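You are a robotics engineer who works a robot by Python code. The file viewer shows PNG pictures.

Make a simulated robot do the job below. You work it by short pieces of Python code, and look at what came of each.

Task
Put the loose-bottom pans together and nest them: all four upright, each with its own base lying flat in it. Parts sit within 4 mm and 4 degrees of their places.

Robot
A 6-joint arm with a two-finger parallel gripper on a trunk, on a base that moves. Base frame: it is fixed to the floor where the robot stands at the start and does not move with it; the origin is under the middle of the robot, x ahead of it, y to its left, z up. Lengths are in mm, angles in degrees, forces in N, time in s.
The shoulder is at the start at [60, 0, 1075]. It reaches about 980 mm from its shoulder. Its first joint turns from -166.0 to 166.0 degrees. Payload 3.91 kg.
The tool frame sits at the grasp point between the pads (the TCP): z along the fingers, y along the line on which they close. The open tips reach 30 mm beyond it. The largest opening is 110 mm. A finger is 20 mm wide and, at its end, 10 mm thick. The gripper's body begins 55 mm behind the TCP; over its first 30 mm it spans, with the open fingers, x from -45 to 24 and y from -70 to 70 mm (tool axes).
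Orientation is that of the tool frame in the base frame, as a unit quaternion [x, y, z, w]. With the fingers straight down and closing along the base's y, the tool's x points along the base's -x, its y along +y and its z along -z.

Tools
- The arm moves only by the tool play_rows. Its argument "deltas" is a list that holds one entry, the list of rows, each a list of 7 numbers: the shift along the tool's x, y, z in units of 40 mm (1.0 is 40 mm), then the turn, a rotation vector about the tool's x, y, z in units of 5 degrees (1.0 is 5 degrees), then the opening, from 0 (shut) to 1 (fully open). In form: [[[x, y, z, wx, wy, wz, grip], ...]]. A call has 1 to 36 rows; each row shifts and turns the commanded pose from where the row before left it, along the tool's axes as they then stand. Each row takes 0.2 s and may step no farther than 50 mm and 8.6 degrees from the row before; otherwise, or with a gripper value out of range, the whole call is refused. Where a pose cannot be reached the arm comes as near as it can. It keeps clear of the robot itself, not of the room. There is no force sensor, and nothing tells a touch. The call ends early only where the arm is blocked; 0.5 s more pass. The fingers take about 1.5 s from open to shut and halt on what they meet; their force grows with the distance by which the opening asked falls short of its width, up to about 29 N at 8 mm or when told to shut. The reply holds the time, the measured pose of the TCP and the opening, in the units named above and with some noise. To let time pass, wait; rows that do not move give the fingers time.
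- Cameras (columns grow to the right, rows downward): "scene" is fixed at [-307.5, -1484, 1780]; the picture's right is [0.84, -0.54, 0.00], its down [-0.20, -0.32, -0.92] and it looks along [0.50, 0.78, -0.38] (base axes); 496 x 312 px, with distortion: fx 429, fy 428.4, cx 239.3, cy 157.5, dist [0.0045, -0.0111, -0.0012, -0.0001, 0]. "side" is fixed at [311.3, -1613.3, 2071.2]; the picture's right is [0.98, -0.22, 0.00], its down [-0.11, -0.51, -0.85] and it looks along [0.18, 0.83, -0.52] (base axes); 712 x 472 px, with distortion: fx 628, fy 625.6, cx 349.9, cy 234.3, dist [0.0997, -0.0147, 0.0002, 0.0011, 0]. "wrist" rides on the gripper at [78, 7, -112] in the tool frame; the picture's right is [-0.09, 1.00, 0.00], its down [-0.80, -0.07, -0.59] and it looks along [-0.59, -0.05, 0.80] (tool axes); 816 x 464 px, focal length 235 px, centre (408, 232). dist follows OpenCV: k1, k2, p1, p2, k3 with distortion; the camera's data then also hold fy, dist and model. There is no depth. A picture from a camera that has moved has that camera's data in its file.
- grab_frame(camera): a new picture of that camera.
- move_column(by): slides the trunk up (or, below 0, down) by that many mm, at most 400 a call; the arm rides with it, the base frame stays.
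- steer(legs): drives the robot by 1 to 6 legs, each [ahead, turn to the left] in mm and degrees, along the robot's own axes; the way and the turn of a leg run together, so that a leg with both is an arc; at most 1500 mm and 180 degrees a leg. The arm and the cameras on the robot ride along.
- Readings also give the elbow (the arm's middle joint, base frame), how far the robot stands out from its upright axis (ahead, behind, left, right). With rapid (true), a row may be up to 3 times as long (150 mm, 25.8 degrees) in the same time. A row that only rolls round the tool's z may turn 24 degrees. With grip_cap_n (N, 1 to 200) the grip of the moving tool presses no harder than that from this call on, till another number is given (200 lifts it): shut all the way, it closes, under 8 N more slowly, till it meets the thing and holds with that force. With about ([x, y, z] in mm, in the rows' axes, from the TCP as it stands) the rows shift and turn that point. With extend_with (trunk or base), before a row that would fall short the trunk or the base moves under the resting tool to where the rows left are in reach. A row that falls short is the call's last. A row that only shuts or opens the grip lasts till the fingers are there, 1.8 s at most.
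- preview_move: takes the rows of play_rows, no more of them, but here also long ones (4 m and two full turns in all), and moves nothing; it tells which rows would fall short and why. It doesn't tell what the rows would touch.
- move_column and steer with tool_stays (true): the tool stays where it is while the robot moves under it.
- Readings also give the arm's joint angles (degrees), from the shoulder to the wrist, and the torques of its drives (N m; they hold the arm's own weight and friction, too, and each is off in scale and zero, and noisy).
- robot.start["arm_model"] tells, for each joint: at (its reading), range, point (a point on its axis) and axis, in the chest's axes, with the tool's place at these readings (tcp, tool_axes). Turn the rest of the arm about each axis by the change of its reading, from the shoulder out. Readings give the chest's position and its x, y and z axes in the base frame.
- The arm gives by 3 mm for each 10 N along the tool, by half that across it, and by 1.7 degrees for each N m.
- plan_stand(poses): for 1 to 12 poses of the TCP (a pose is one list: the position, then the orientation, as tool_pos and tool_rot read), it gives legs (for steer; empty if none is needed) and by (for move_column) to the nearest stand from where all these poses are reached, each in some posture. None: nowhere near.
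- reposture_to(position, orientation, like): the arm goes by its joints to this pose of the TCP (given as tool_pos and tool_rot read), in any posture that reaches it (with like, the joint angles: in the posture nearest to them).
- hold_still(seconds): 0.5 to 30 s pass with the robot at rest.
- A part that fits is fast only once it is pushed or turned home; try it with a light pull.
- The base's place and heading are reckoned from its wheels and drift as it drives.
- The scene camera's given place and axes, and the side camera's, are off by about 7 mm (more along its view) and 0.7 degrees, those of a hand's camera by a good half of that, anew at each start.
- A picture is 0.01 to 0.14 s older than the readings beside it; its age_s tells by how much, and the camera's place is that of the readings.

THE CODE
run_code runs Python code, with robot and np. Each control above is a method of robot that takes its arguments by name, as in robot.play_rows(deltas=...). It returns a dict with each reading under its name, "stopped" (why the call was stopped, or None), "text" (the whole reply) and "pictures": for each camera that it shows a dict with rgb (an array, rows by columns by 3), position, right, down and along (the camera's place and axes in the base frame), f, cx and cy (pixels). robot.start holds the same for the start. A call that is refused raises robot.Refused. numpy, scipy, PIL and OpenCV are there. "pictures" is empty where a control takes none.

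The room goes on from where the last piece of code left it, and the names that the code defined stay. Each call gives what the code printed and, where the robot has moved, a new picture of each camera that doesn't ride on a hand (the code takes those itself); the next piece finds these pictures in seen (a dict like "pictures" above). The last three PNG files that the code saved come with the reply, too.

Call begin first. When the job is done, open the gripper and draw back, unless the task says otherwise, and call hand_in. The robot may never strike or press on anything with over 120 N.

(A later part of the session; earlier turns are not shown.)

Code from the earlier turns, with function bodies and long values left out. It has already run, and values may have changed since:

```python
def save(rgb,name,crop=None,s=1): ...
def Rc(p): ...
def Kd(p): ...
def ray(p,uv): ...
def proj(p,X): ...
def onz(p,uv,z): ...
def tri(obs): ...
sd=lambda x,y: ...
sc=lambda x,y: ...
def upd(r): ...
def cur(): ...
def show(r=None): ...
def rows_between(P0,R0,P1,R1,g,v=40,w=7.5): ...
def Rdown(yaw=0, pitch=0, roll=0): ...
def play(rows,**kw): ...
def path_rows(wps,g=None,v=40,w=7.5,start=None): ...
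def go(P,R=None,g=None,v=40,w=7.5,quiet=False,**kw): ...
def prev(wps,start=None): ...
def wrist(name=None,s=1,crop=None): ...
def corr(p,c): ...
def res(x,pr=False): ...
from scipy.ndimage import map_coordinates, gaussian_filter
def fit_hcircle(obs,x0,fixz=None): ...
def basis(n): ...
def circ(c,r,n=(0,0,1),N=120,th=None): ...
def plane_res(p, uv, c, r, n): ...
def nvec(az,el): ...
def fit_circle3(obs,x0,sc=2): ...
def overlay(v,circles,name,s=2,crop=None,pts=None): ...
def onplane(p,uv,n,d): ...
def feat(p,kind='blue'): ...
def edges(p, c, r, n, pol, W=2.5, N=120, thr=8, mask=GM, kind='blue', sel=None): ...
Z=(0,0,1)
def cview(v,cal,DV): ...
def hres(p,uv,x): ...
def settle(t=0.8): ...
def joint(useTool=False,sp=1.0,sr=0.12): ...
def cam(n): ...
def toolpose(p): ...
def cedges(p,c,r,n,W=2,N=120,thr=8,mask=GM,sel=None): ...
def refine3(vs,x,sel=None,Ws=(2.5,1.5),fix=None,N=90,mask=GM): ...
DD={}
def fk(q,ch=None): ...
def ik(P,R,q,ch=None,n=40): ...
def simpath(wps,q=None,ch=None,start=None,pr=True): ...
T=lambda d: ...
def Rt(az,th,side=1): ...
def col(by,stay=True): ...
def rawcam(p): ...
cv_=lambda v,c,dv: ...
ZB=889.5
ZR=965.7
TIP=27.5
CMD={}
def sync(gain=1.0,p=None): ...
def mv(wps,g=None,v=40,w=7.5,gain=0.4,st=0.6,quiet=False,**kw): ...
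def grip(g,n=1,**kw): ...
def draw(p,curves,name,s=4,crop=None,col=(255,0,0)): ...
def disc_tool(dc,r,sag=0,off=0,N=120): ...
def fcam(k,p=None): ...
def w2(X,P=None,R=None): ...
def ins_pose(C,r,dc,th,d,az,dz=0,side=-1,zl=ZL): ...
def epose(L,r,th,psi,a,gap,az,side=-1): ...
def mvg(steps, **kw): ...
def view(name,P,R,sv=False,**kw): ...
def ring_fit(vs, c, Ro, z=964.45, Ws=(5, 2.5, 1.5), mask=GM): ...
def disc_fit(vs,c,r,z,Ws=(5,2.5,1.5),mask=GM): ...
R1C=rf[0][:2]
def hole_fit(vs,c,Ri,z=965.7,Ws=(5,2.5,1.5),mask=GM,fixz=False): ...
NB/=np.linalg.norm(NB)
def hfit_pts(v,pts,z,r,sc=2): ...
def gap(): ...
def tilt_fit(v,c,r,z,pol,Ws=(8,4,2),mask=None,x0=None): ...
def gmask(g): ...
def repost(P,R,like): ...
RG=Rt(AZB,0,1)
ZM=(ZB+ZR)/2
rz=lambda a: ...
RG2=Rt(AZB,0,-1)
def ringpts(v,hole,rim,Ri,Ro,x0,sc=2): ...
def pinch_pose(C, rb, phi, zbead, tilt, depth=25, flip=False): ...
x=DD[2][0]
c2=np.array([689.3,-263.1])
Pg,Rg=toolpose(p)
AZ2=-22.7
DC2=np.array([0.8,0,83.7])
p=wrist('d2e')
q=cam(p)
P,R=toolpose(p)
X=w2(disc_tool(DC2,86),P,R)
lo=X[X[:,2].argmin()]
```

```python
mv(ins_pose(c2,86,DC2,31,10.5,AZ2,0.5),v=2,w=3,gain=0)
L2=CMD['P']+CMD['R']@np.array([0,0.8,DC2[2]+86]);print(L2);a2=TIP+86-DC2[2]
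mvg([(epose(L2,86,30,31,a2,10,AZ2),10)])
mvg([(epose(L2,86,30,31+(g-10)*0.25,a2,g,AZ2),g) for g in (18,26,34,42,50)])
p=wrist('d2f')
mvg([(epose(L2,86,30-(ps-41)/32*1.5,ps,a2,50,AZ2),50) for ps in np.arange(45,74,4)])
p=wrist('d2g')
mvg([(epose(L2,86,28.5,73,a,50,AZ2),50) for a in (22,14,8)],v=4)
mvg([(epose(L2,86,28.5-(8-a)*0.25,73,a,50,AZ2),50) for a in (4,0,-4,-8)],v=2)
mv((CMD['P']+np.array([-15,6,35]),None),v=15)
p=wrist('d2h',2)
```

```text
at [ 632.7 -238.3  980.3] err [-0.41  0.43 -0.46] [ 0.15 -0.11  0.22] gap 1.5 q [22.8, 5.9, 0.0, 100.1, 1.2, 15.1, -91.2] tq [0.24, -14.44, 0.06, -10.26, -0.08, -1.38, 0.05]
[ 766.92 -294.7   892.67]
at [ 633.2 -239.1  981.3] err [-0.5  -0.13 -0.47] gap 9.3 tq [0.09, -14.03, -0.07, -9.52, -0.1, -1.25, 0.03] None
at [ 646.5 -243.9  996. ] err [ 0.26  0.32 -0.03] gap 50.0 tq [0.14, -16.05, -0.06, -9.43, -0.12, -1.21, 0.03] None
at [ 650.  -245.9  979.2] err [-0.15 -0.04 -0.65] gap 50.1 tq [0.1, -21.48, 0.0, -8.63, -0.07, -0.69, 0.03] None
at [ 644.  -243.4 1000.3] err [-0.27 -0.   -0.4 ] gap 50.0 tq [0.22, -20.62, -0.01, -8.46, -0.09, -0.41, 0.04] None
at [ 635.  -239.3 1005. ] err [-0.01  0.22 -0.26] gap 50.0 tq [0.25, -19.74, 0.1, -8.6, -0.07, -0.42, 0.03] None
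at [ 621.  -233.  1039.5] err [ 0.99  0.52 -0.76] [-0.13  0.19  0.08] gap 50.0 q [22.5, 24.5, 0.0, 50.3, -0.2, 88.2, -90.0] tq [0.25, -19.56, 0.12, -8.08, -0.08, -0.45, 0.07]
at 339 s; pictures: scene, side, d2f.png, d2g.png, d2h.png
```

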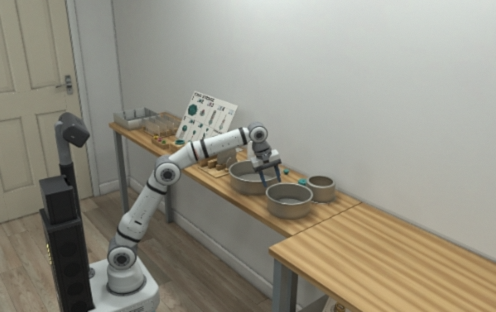

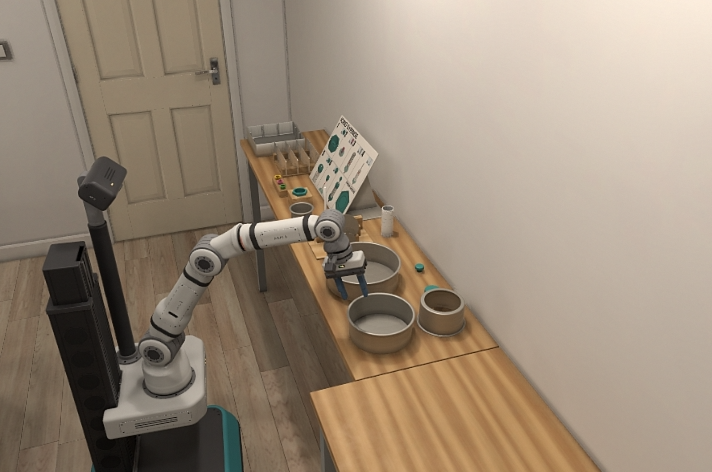

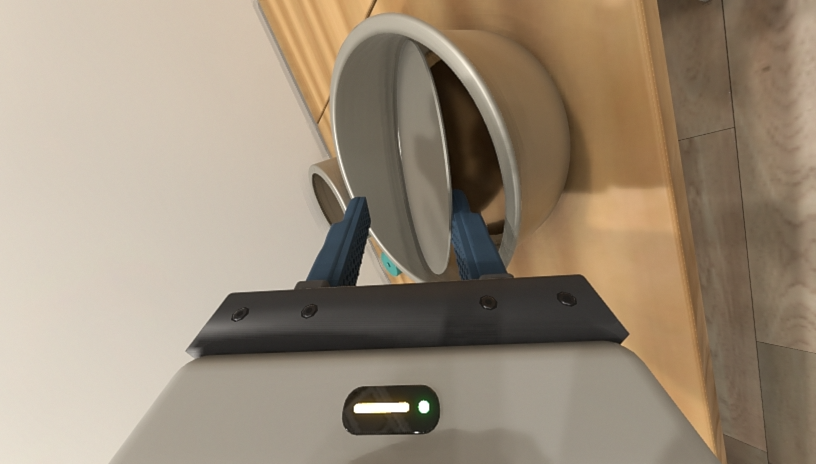

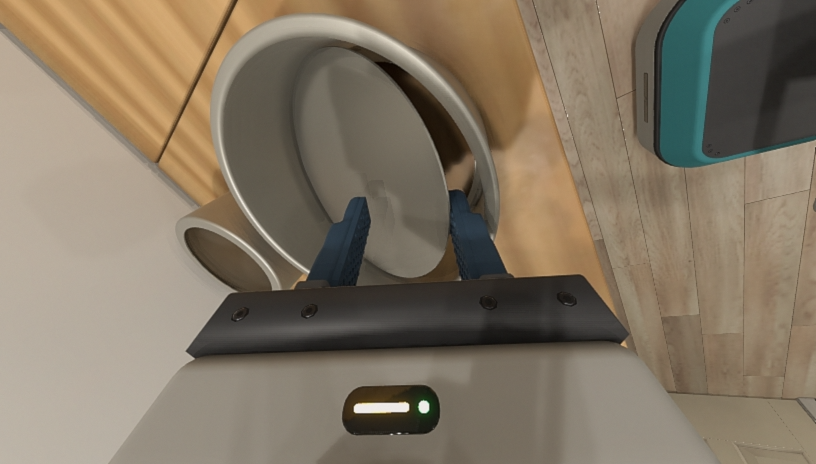

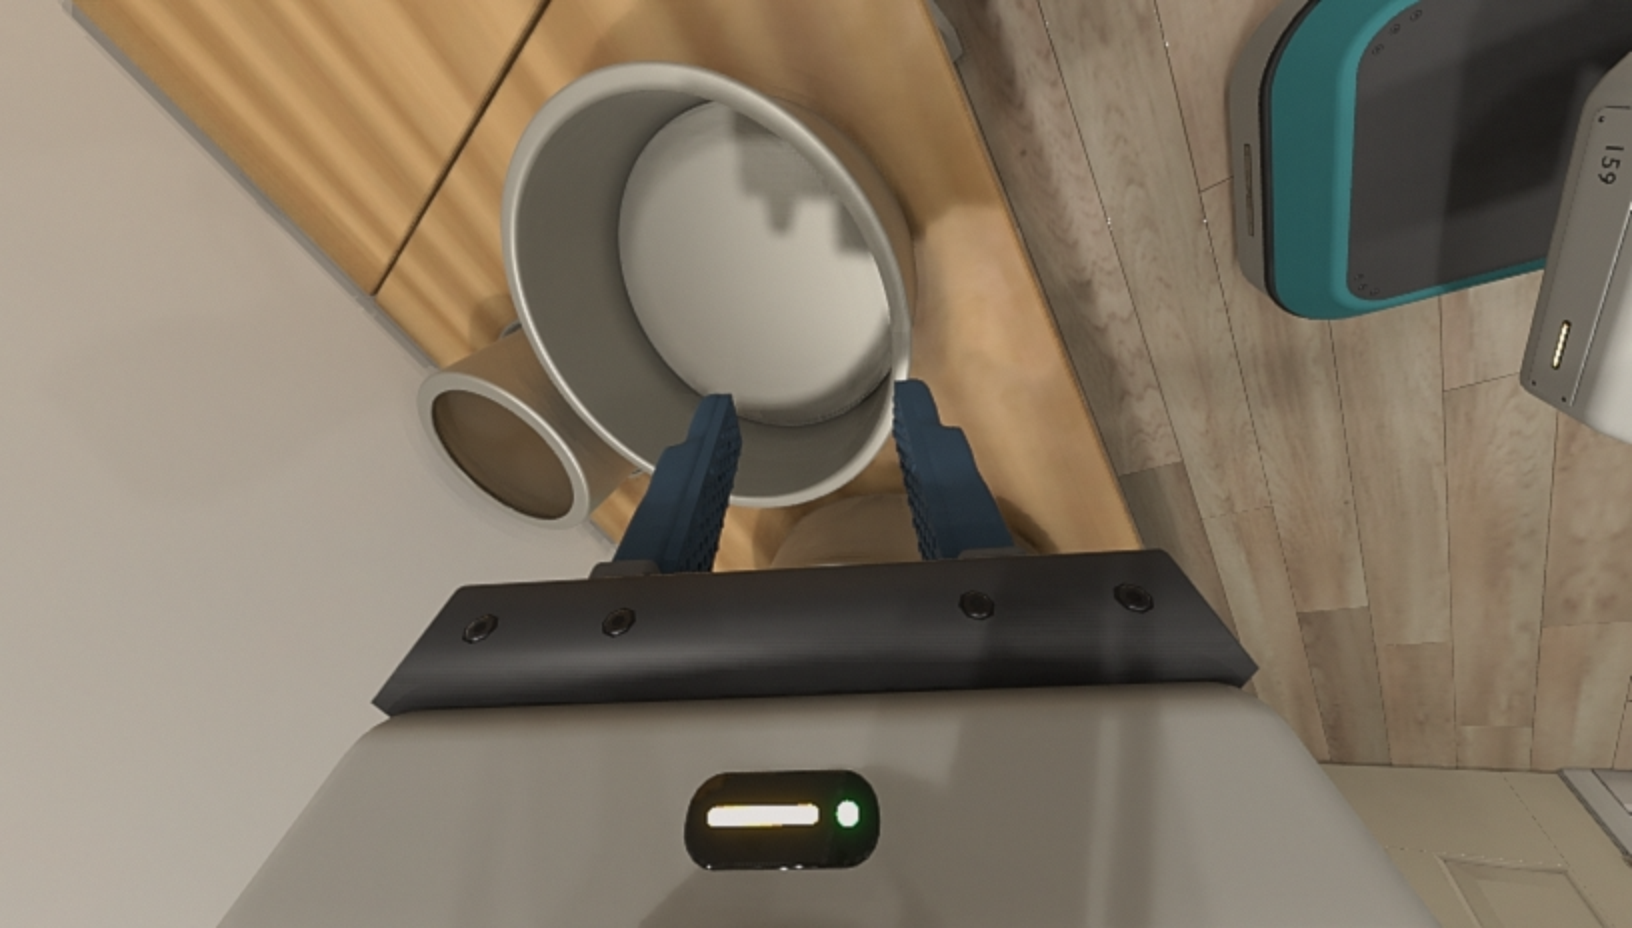

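```python
mv(((560,-210,1100),Rt(AZ2,70,-1)),g=1.0)
col(320);settle();sync(1.0)
view('b1',(690,-270,1110),Rdown(30))
view('b2',(720,-260,1110),Rdown(-20),True)
rf=ring_fit(['b1','b2'],c2+[5,-2],95.6,Ws=(7,3,1.5));print('ring2',rf);c2=rf[0][:2]
print('disc2',disc_fit(['b1','b2'],c2,86,894))
print(hole_fit(['b2'],(882,-249),52))
view('b3',(500,-520,1150),Rdown(-10),True)
overlay('b2',[((*c2,964.5),95.6,Z),((*c2,894),86,Z)],'a.png',4,(260,0,560,260))
```

```text
at [ 559.7 -208.9 1100.6] err [-0.3  1.1  0.6] [0.19 0.03 0.05] gap 109.9 q [22.9, 14.6, 0.0, 55.6, 0.3, 89.9, -90.1] tq [0.18, -15.44, 0.14, -8.09, -0.09, -0.48, 0.04]
column [0.1, -0.1, 1072.6] None
t 345.5 pos [ 560.  -208.6 1100.7] x [-0.385, -0.923, -0.003] z [0.315, -0.129, -0.94] gap 109.9 q [22.8, 14.3, 0.0, 106.5, 0.4, 39.3, -90.4] stop None
ring2 (array([ 693.98, -265.75,  964.51]), np.float64(0.26626561321513065), 337)
disc2 (array([ 693.86, -265.74,  893.79,   -1.9 ,    0.24]), np.float64(0.1730588438907642), 155)
(array([ 881.84, -249.19,  966.17]), np.float64(0.05000191789031175), 68)
at 355 s; pictures: scene, side, b2.png, b3.png, a.png
```

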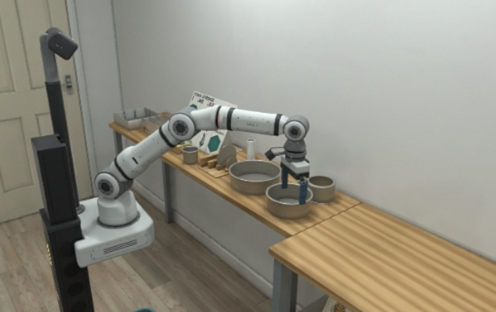

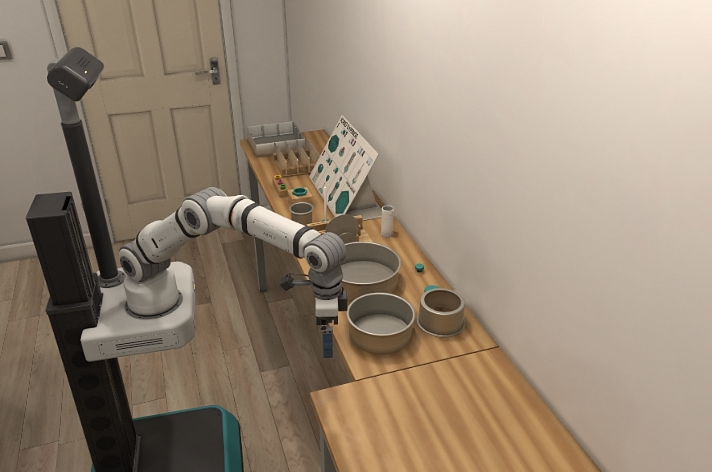

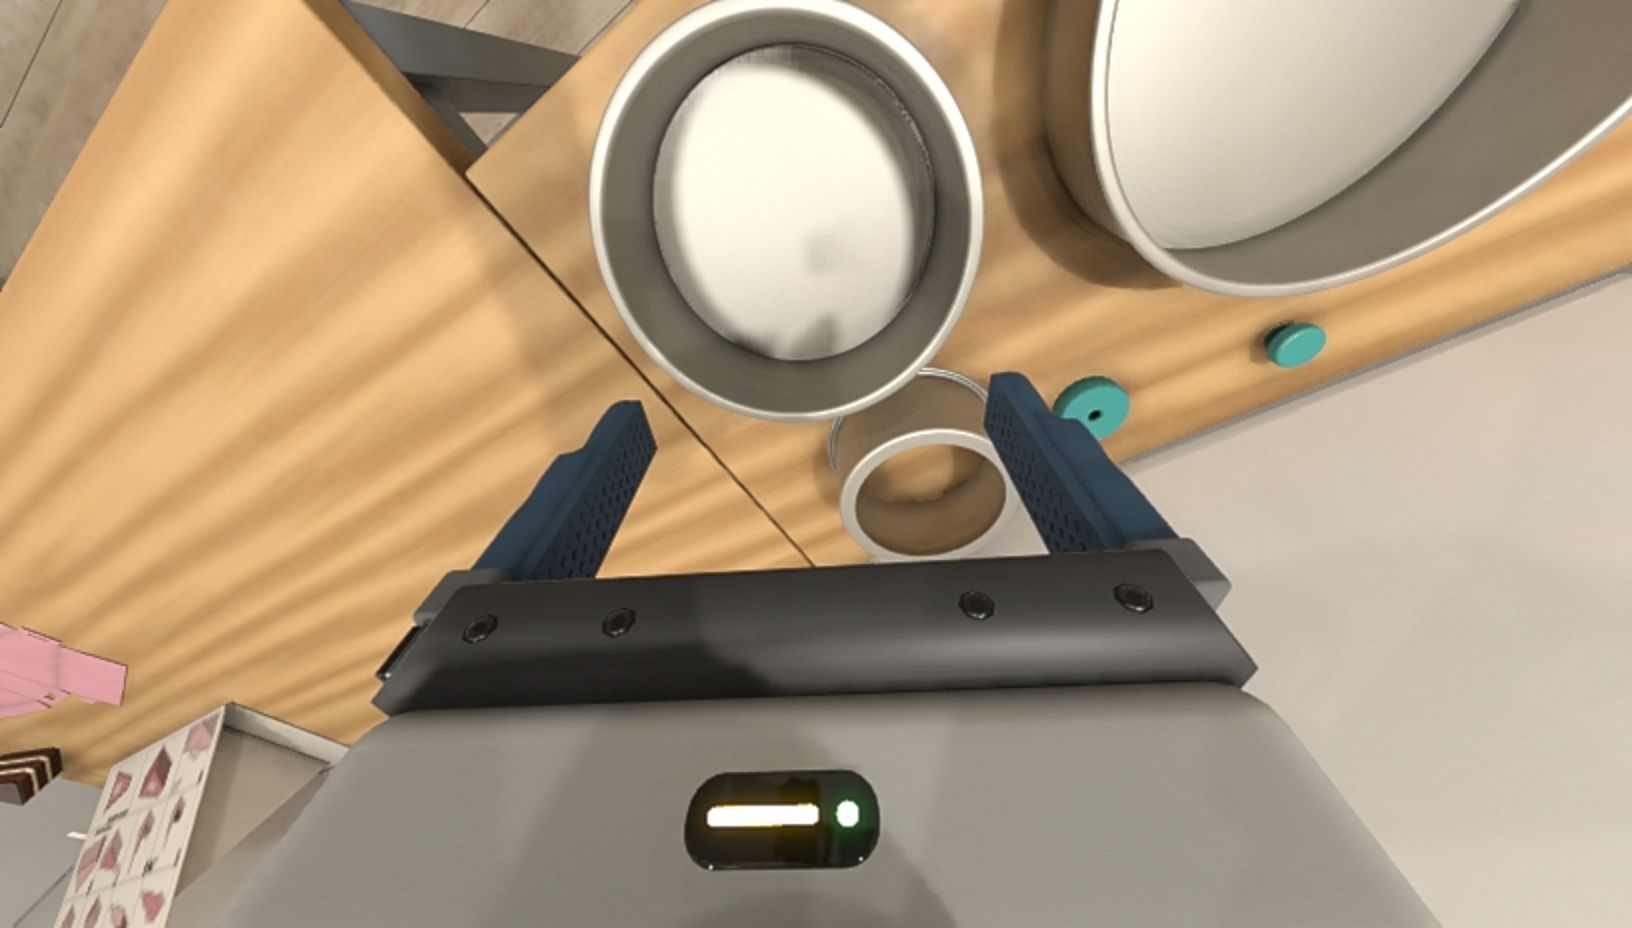

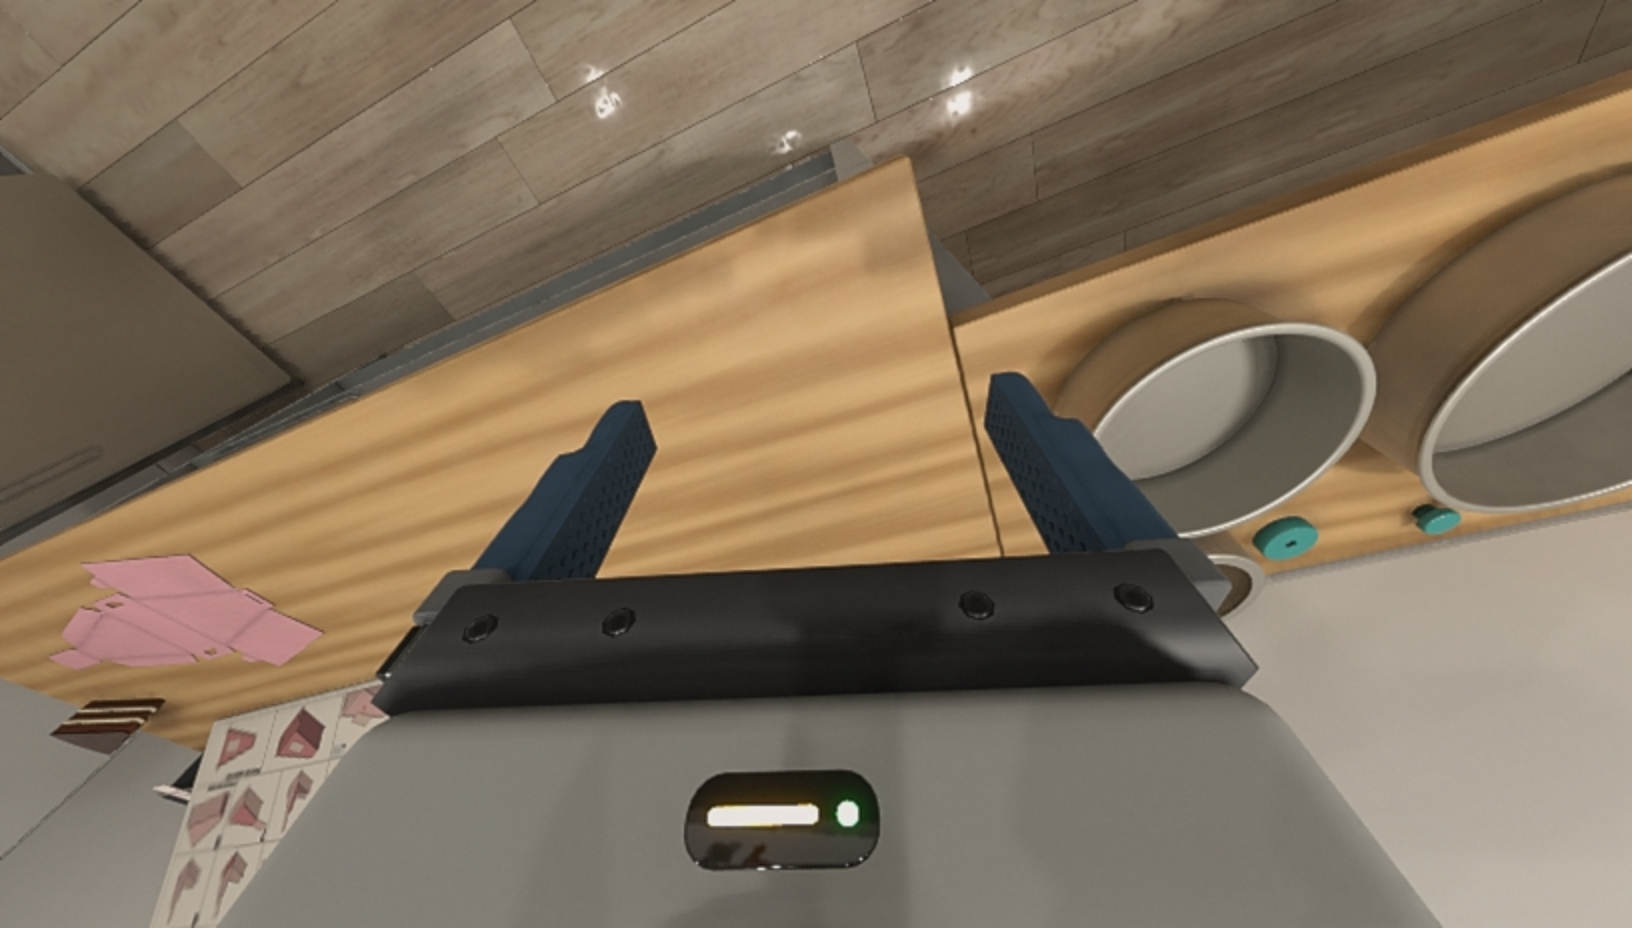

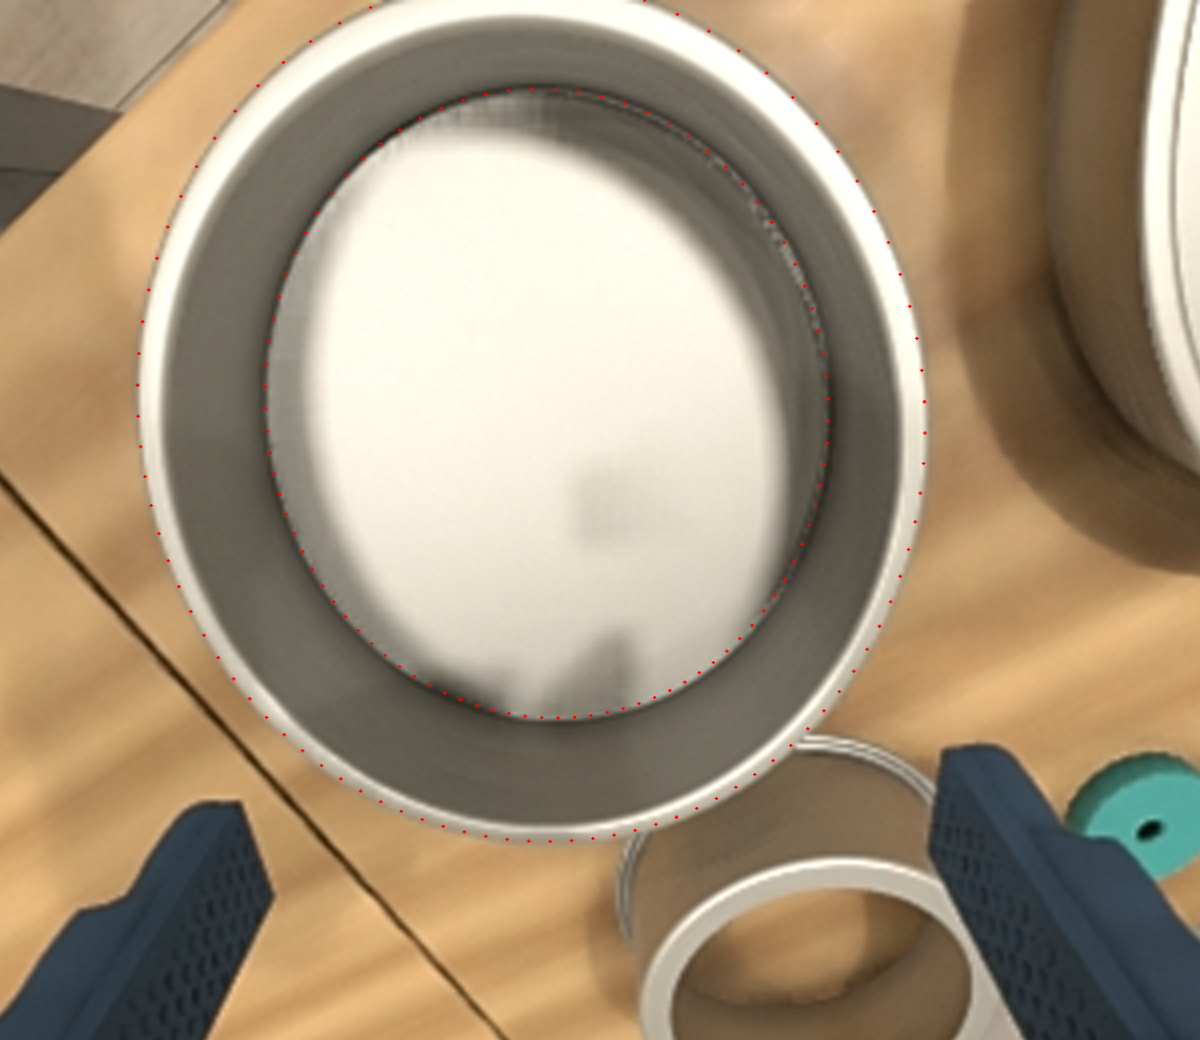

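```python
mv(((560,-300,1180),Rdown(0)))
r=upd(robot.steer(legs=[[100,0]]));print(r['text']);settle();sync(1.0)
view('b4',(800,-250,1110),Rdown(0),True)
view('b5',(790,-200,1110),Rdown(-50))
hf=hole_fit(['b4','b5'],(882,-249),52,Ws=(7,3,1.5));print(hf);c3=hf[0][:2]
rf=ring_fit(['b4','b5'],c2,95.6,Ws=(7,3,1.5));print('ring2',rf,c2)
```

```text
at [ 560.1 -297.4 1180.2] err [0.1 2.6 0.2] [ 0.23 -0.23  0.11] gap 109.9 q [31.0, 26.4, 0.0, 73.9, 0.2, 79.6, -31.1] tq [0.25, -20.37, 0.01, -8.66, -0.07, -0.06, 0.08]
clock: 358.4
tool_pos: [659.9, -299.9, 1180.3]
tool_rot: [-0.001, 1.0, 0.002, 0.002]
finger_gap: 109.9
joint angles: [31.0, 26.4, 0.0, 73.9, 0.2, 79.6, -31.1]
joint torques: [0.17, -20.45, 0.21, -8.53, -0.1, -0.03, 0.08]
elbow: [341.8, -108.3, 1414.1]
trunk travel left (down, up): [-497.0, 113.0]
robot x, y, heading: [98.8, 2.1, -0.2]
stands out: [614.0, 260.0, 263.0, 369.0]
chest position: [100.6, -0.0, 1072.1]
chest axes: [[1.0, 0.0, -0.0006], [0.0, 1.0, 0.0], [0.0006, 0.0, 1.0]]
(array([ 882.71, -249.5 ,  966.23]), np.float64(0.099916831659999), 173)
ring2 (array([ 694.89, -265.88,  964.91]), np.float64(0.20255444842586132), 255) [ 693.98 -265.75]
at 364 s; pictures: scene, side, b4.png
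```

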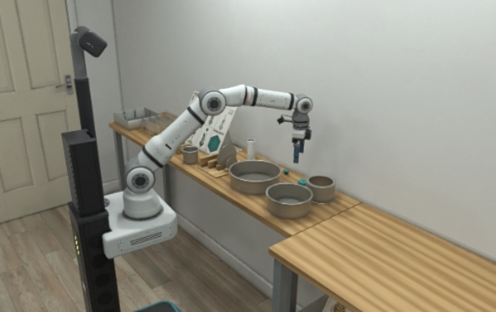

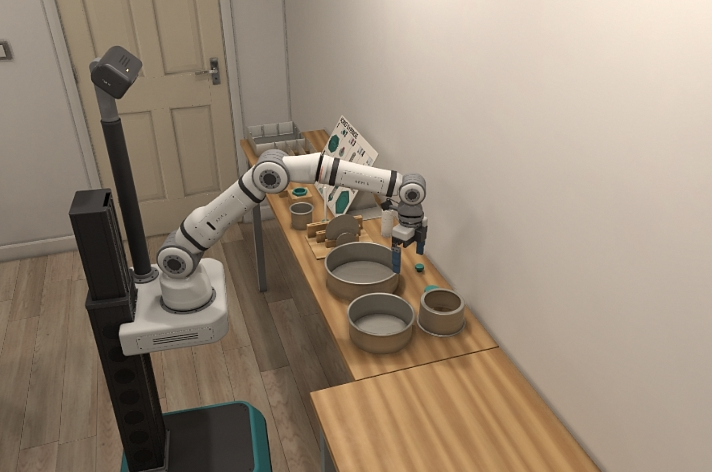

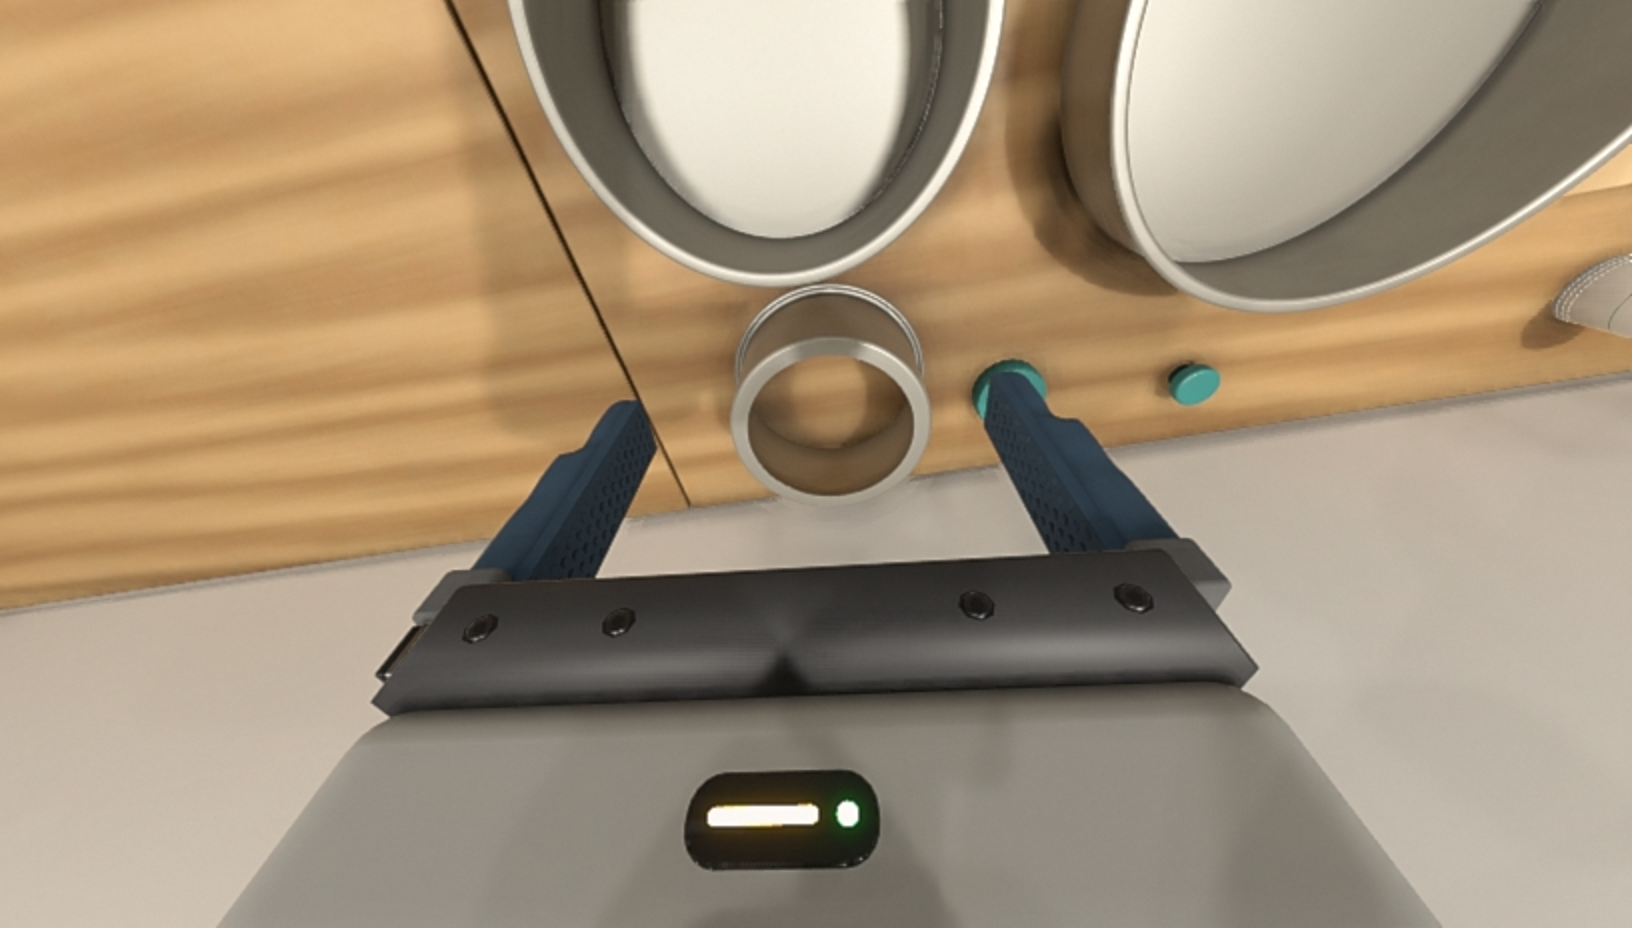

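```python
EP=np.vstack([onz(cam(v),np.array(pts)/2,ZB) for v,pts in [('b2',[(0,293),(167,0)]),('a4',[(0,275),(405,0)]),('a3',[(223,244),(33,782)]),('b3',[(907,157)])]])
print(EP)
def onedge(v,p0,p1,z=ZB,n=15,W=4):
    q=cam(v);p0=np.array(p0,float)/2;p1=np.array(p1,float)/2;t=(p1-p0)/np.linalg.norm(p1-p0);m=np.array([t[1],-t[0]])
    a=q['rgb'].astype(float);g=gaussian_filter(a[...,0]-a[...,2],0.7);ss=np.arange(-W,W,0.1);o=[]
    for k in np.linspace(0.05,0.95,n):
        u=p0+(p1-p0)*k;Q=u+ss[:,None]*m-0.5
        f=lambda d:map_coordinates(g,[(Q+d*m)[:,1],(Q+d*m)[:,0]],order=1)
        o.append(u+ss[np.abs(f(.5)-f(-.5)).argmax()]*m)
    return onz(q,np.array(o),z)
EP=np.vstack([onedge('b2',(0,293),(167,0)),onedge('a4',(0,275),(405,0))])
ep2=np.polyfit(EP[:,1],EP[:,0],1);print(ep2,np.std(EP[:,0]-np.polyval(ep2,EP[:,1])))
E2=np.array([np.polyval(ep2,-535)+0.9,-535.]);F3=E2+33*NB;print(E2,F3)
q,e=ik(np.r_[F3-125*NB,ZM],RG,[85,60,0,110,-90,-95,80]);print(q,e)
simpath([(np.r_[F3-67*NB,ZM],RG),(np.r_[F3-45*NB,1015],RG),(np.r_[F3-45*NB,1015],RG@rz(-90)),(np.r_[F3-45*NB,1015],RG2),(np.r_[F3-67*NB,ZM],RG2),(np.r_[F3-125*NB,ZM],RG2),(np.r_[F3-125*NB,1100],RG2)],q)
P,R=pinch_pose(c3,58.2,150,965.7-3,0,depth=18)
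mv((P+[0,0,85],R),g=28/110)
mv((P,R),v=12)
grip(17/110,n=5,grip_cap_n=8)
grip(10/110,n=6)
p=wrist('r3a',2);print(tilt_fit('r3a',c3,52,965.7,1,Ws=(4,2),mask=gmask(12)))
```

```text
[[  498.99  -783.18   889.5 ]
 [  467.87  -505.65   889.5 ]
 [  502.45  -829.99   889.5 ]
 [  462.64  -451.95   889.5 ]
 [  462.87  -448.42   889.5 ]
 [  624.79 -1864.51   889.5 ]
 [  460.43  -449.7    889.5 ]]
[ -0.11 412.6 ] 0.6936104806139903
[ 471.83 -535.  ] [ 504.64 -531.42]
[ 88.34  60.01   0.    93.   -94.09 -92.08 116.92] 0.0008698230151136172
[ 438. -539.  928.] q [ 82.  60.   0.  93. -89. -89. 117.] maxstep 2.9 err 0.0 min|q6| 89  elbow [ 208. -362. 1241.]
[ 460. -536. 1015.] q [ 80.  50.   0.  97. -87. -88. 124.] maxstep 2.6 err 0.0 min|q6| 88  elbow [ 216. -326. 1302.]
[ 460. -536. 1015.] q [ 80.  50.   0.  97. -87. -88.  34.] maxstep 4.1 err 0.0 min|q6| 88  elbow [ 216. -326. 1302.]
[ 460. -536. 1015.] q [ 80.  50.   0.  97. -87. -88. -56.] maxstep 4.1 err 0.0 min|q6| 88  elbow [ 216. -326. 1302.]
[ 438. -539.  928.] q [ 82.  60.   0.  93. -89. -89. -63.] maxstep 2.6 err 0.0 min|q6| 88  elbow [ 208. -362. 1241.]
[ 380. -545.  928.] q [ 88.  60.   0.  93. -94. -92. -63.] maxstep 2.9 err 0.0 min|q6| 91  elbow [ 171. -366. 1240.]
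[ 380. -545. 1100.] q [ 88.  41.   0.  97. -93. -93. -48.] maxstep 2.6 err 0.0 min|q6| 92  elbow [ 169. -292. 1350.]
at [ 831.4 -220.9 1029.8] err [-0.9 -0.5  0.1] [0.1  0.06 0.  ] gap 28.5 q [18.2, 52.1, 0.0, 52.0, 0.2, 76.0, -78.3] tq [0.17, -27.64, 0.07, -8.49, -0.09, -0.04, 0.09]
at [ 830.  -220.7  946. ] err [-2.3 -0.3  1.3] [0.1  0.06 0.  ] gap 28.5 q [18.2, 56.0, 0.0, 57.6, 0.2, 66.4, -78.3] tq [0.16, -28.67, -0.09, -8.11, -0.09, -0.05, 0.05]
gap 17.9 pos [ 832.  -221.6  943.4] None
gap 12.6 pos [ 831.5 -221.6  945.2] None
(array([ 882.47, -250.85,  964.98,   -0.47,    0.91]), np.float64(0.07302946840848196), 58)
at 376 s; pictures: scene, side, r3a.png
```

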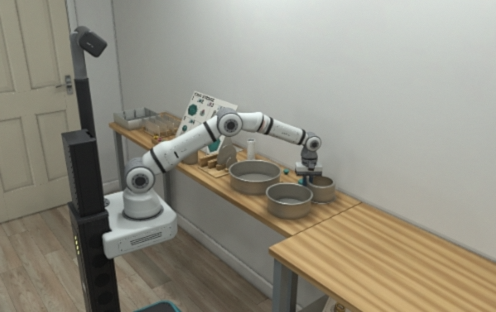

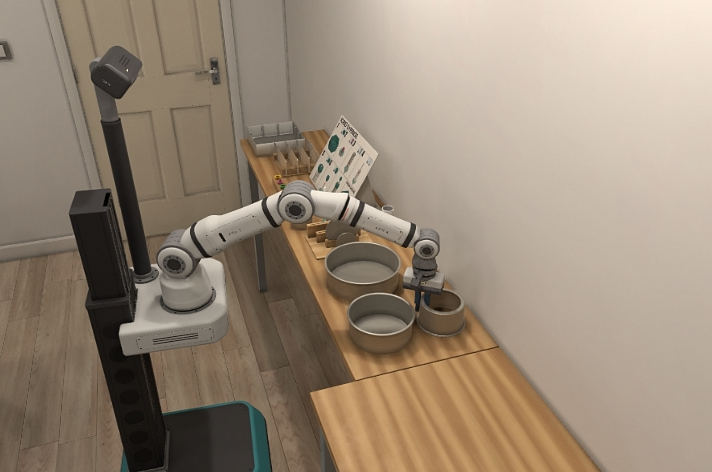

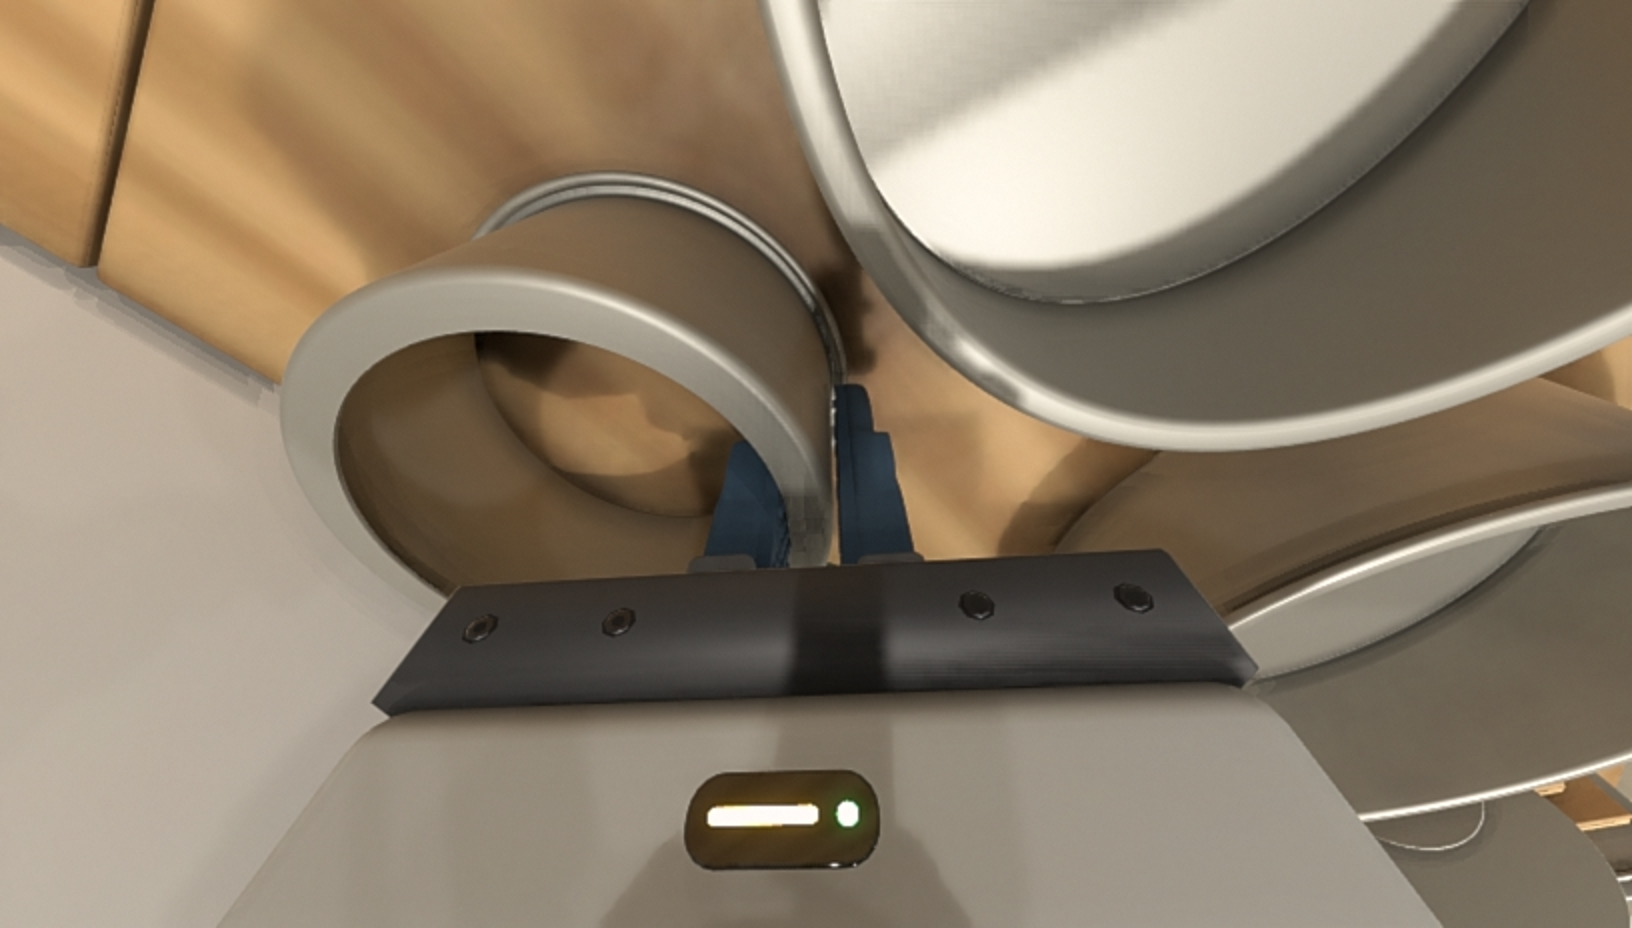

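```python
mv((CMD['P']+[0,0,15],None),v=4,gain=0)
p=wrist();print(tilt_fit(p,c3,52,980.5,1,Ws=(4,2),mask=gmask(12)));assert gap()>11
pp=lambda C,phi,dz:pinch_pose(C,58.2,phi,962.7+dz,0,depth=18)
mv([pp(c3,150,105),pp((730,-440),125,105),pp(F3,100,105),pp(F3,100,12)],v=18,w=4)
p=wrist();t_=tilt_fit(p,F3,52,977.7,1,Ws=(4,2),mask=gmask(12));print(t_);assert gap()>11
mv(pp(F3,100,-0.5),v=2,gain=0)
grip(26/110,n=3)
mv((CMD['P']+[0,0,90],None),v=12)
view('b6',(530,-520,1090),Rdown(-10),True,g=1.0,grip_cap_n=20)
hf=hole_fit(['b6'],F3,52);print(hf);c3=hf[0][:2];print('behind edge',(c3-E2)@NB)
```

```text
at [ 831.8 -220.3  960.1] err [ 0.42  0.22 -0.12] [ 0.12 -0.06  0.  ] gap 12.6 q [18.2, 55.2, 0.0, 56.9, 0.1, 67.9, -78.2] tq [0.29, -29.09, 0.0, -8.75, -0.09, -0.14, 0.05]
(array([ 883.3 , -250.56,  979.95,   -0.8 ,    1.18]), np.float64(0.06636528237980333), 58)
at [ 495.5 -474.   956.6] err [ 0.97  0.1  -0.1 ] [-0.03  0.34  0.1 ] gap 12.6 q [54.6, 37.0, 0.0, 92.6, -0.2, 50.5, -64.6] tq [0.14, -23.77, 0.0, -7.65, -0.11, -0.15, 0.05]
(array([ 505.28, -531.77,  978.76,    0.32,    0.77]), np.float64(0.042575288801346686), 57)
at [ 493.2 -473.4  945.8] err [-1.33  0.7   1.6 ] [-0.09 -0.24  0.1 ] gap 12.6 q [54.8, 37.8, 0.0, 93.3, 0.1, 48.7, -65.0] tq [0.17, -22.19, -0.01, -6.51, -0.11, -0.09, 0.04]
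gap 26.6 pos [ 493.2 -473.4  945.6] None
at [ 492.3 -475.2 1033.7] err [-2.23 -1.1  -0.5 ] [-0.09 -0.24  0.1 ] gap 26.6 q [54.9, 31.5, 0.0, 88.8, 0.1, 59.5, -65.0] tq [0.1, -21.74, 0.06, -7.66, -0.08, -0.06, 0.05]
(array([ 503.54, -530.9 ,  967.06]), np.float64(0.09126089732315255), 91)
behind edge 31.97009893473218
at 396 s; pictures: scene, side, b6.png
```

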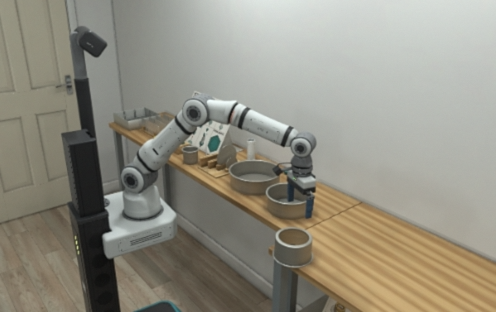

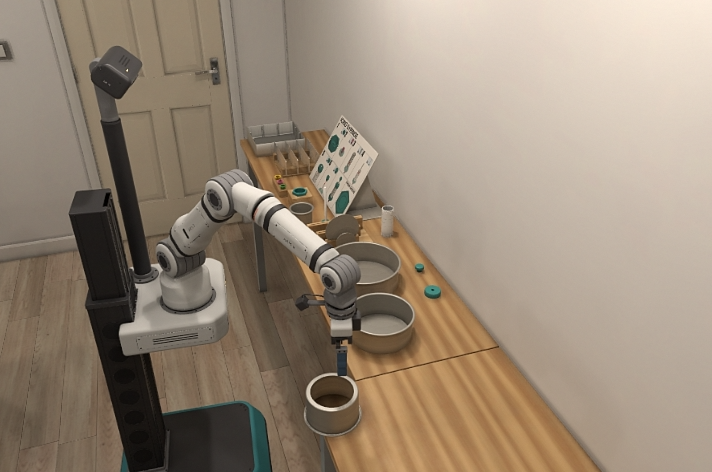

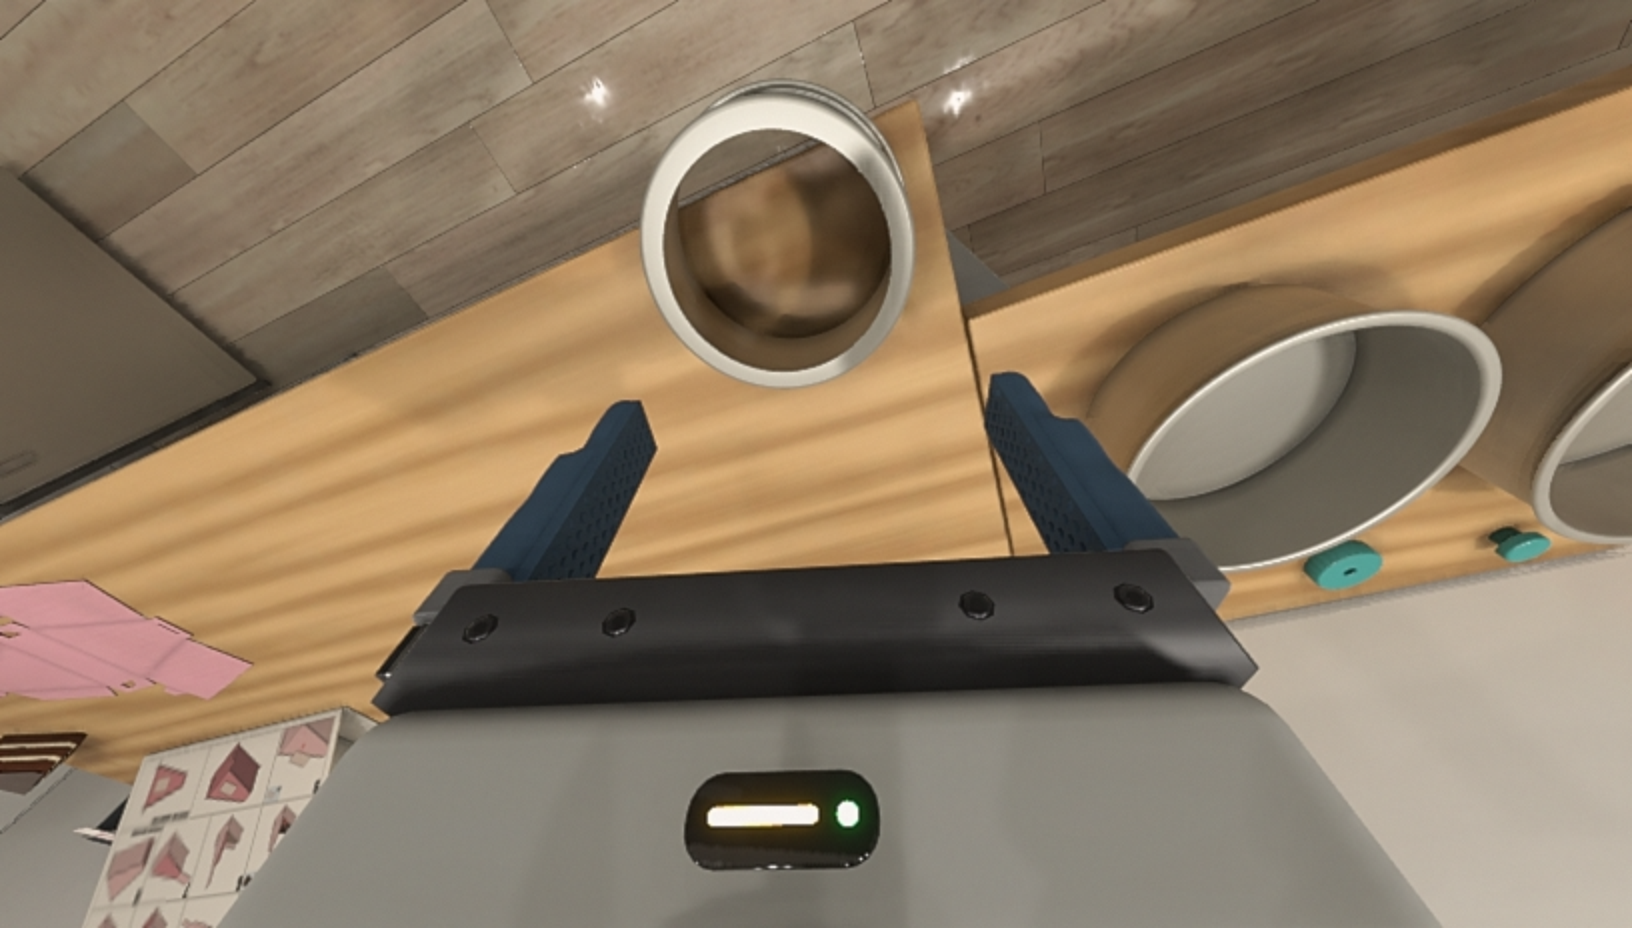

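```python
mv(((360,-500,1130),Rdown(-10)))
repost((*(c3-135*NB),1110),RG,[88,40,0,97,-93,-93,132])
mv(((*(c3-135*NB),ZM+0.5),RG),v=20)
p=wrist('r3b',2)
edge=np.array([np.r_[E2+t*np.array([-NB[1],NB[0]]),ZB] for t in np.arange(-150,90,5)])
draw(cam('r3b'),[circ((*c3,ZB+2),70.1,N=150),circ((*c3,ZR),62,N=150),edge],'a.png',6,(310,40,480,260),None)
```

```text
at [ 361.  -499.6 1129.9] err [ 1.   0.4 -0.1] [0.   0.   0.24] gap 110.2 q [68.1, 21.1, 0.0, 89.8, 0.0, 69.2, -58.2] tq [0.26, -18.31, 0.09, -8.42, -0.09, -0.06, 0.06]
target q [ 89.  40.   0.  97. -94. -94. 133.] 5.715143944529139e-05
t 403.8 pos [ 369.6 -544.8 1110.4] x [-0.105, 0.994, -0.001] z [0.994, 0.105, -0.001] gap 110.2 q [89.4, 40.1, 0.0, 96.7, -94.0, -93.8, 132.9] stop None
at [ 369.5 -544.5  928.4] err [0.16 1.05 0.3 ] [-0.05 -0.06 -0.1 ] gap 110.2 q [89.4, 59.9, 0.0, 92.9, -94.9, -92.6, 116.9] tq [0.27, -25.91, 0.19, -4.58, 0.44, -1.13, 0.09]
at 407 s; pictures: scene, side, r3b.png, a.png
```

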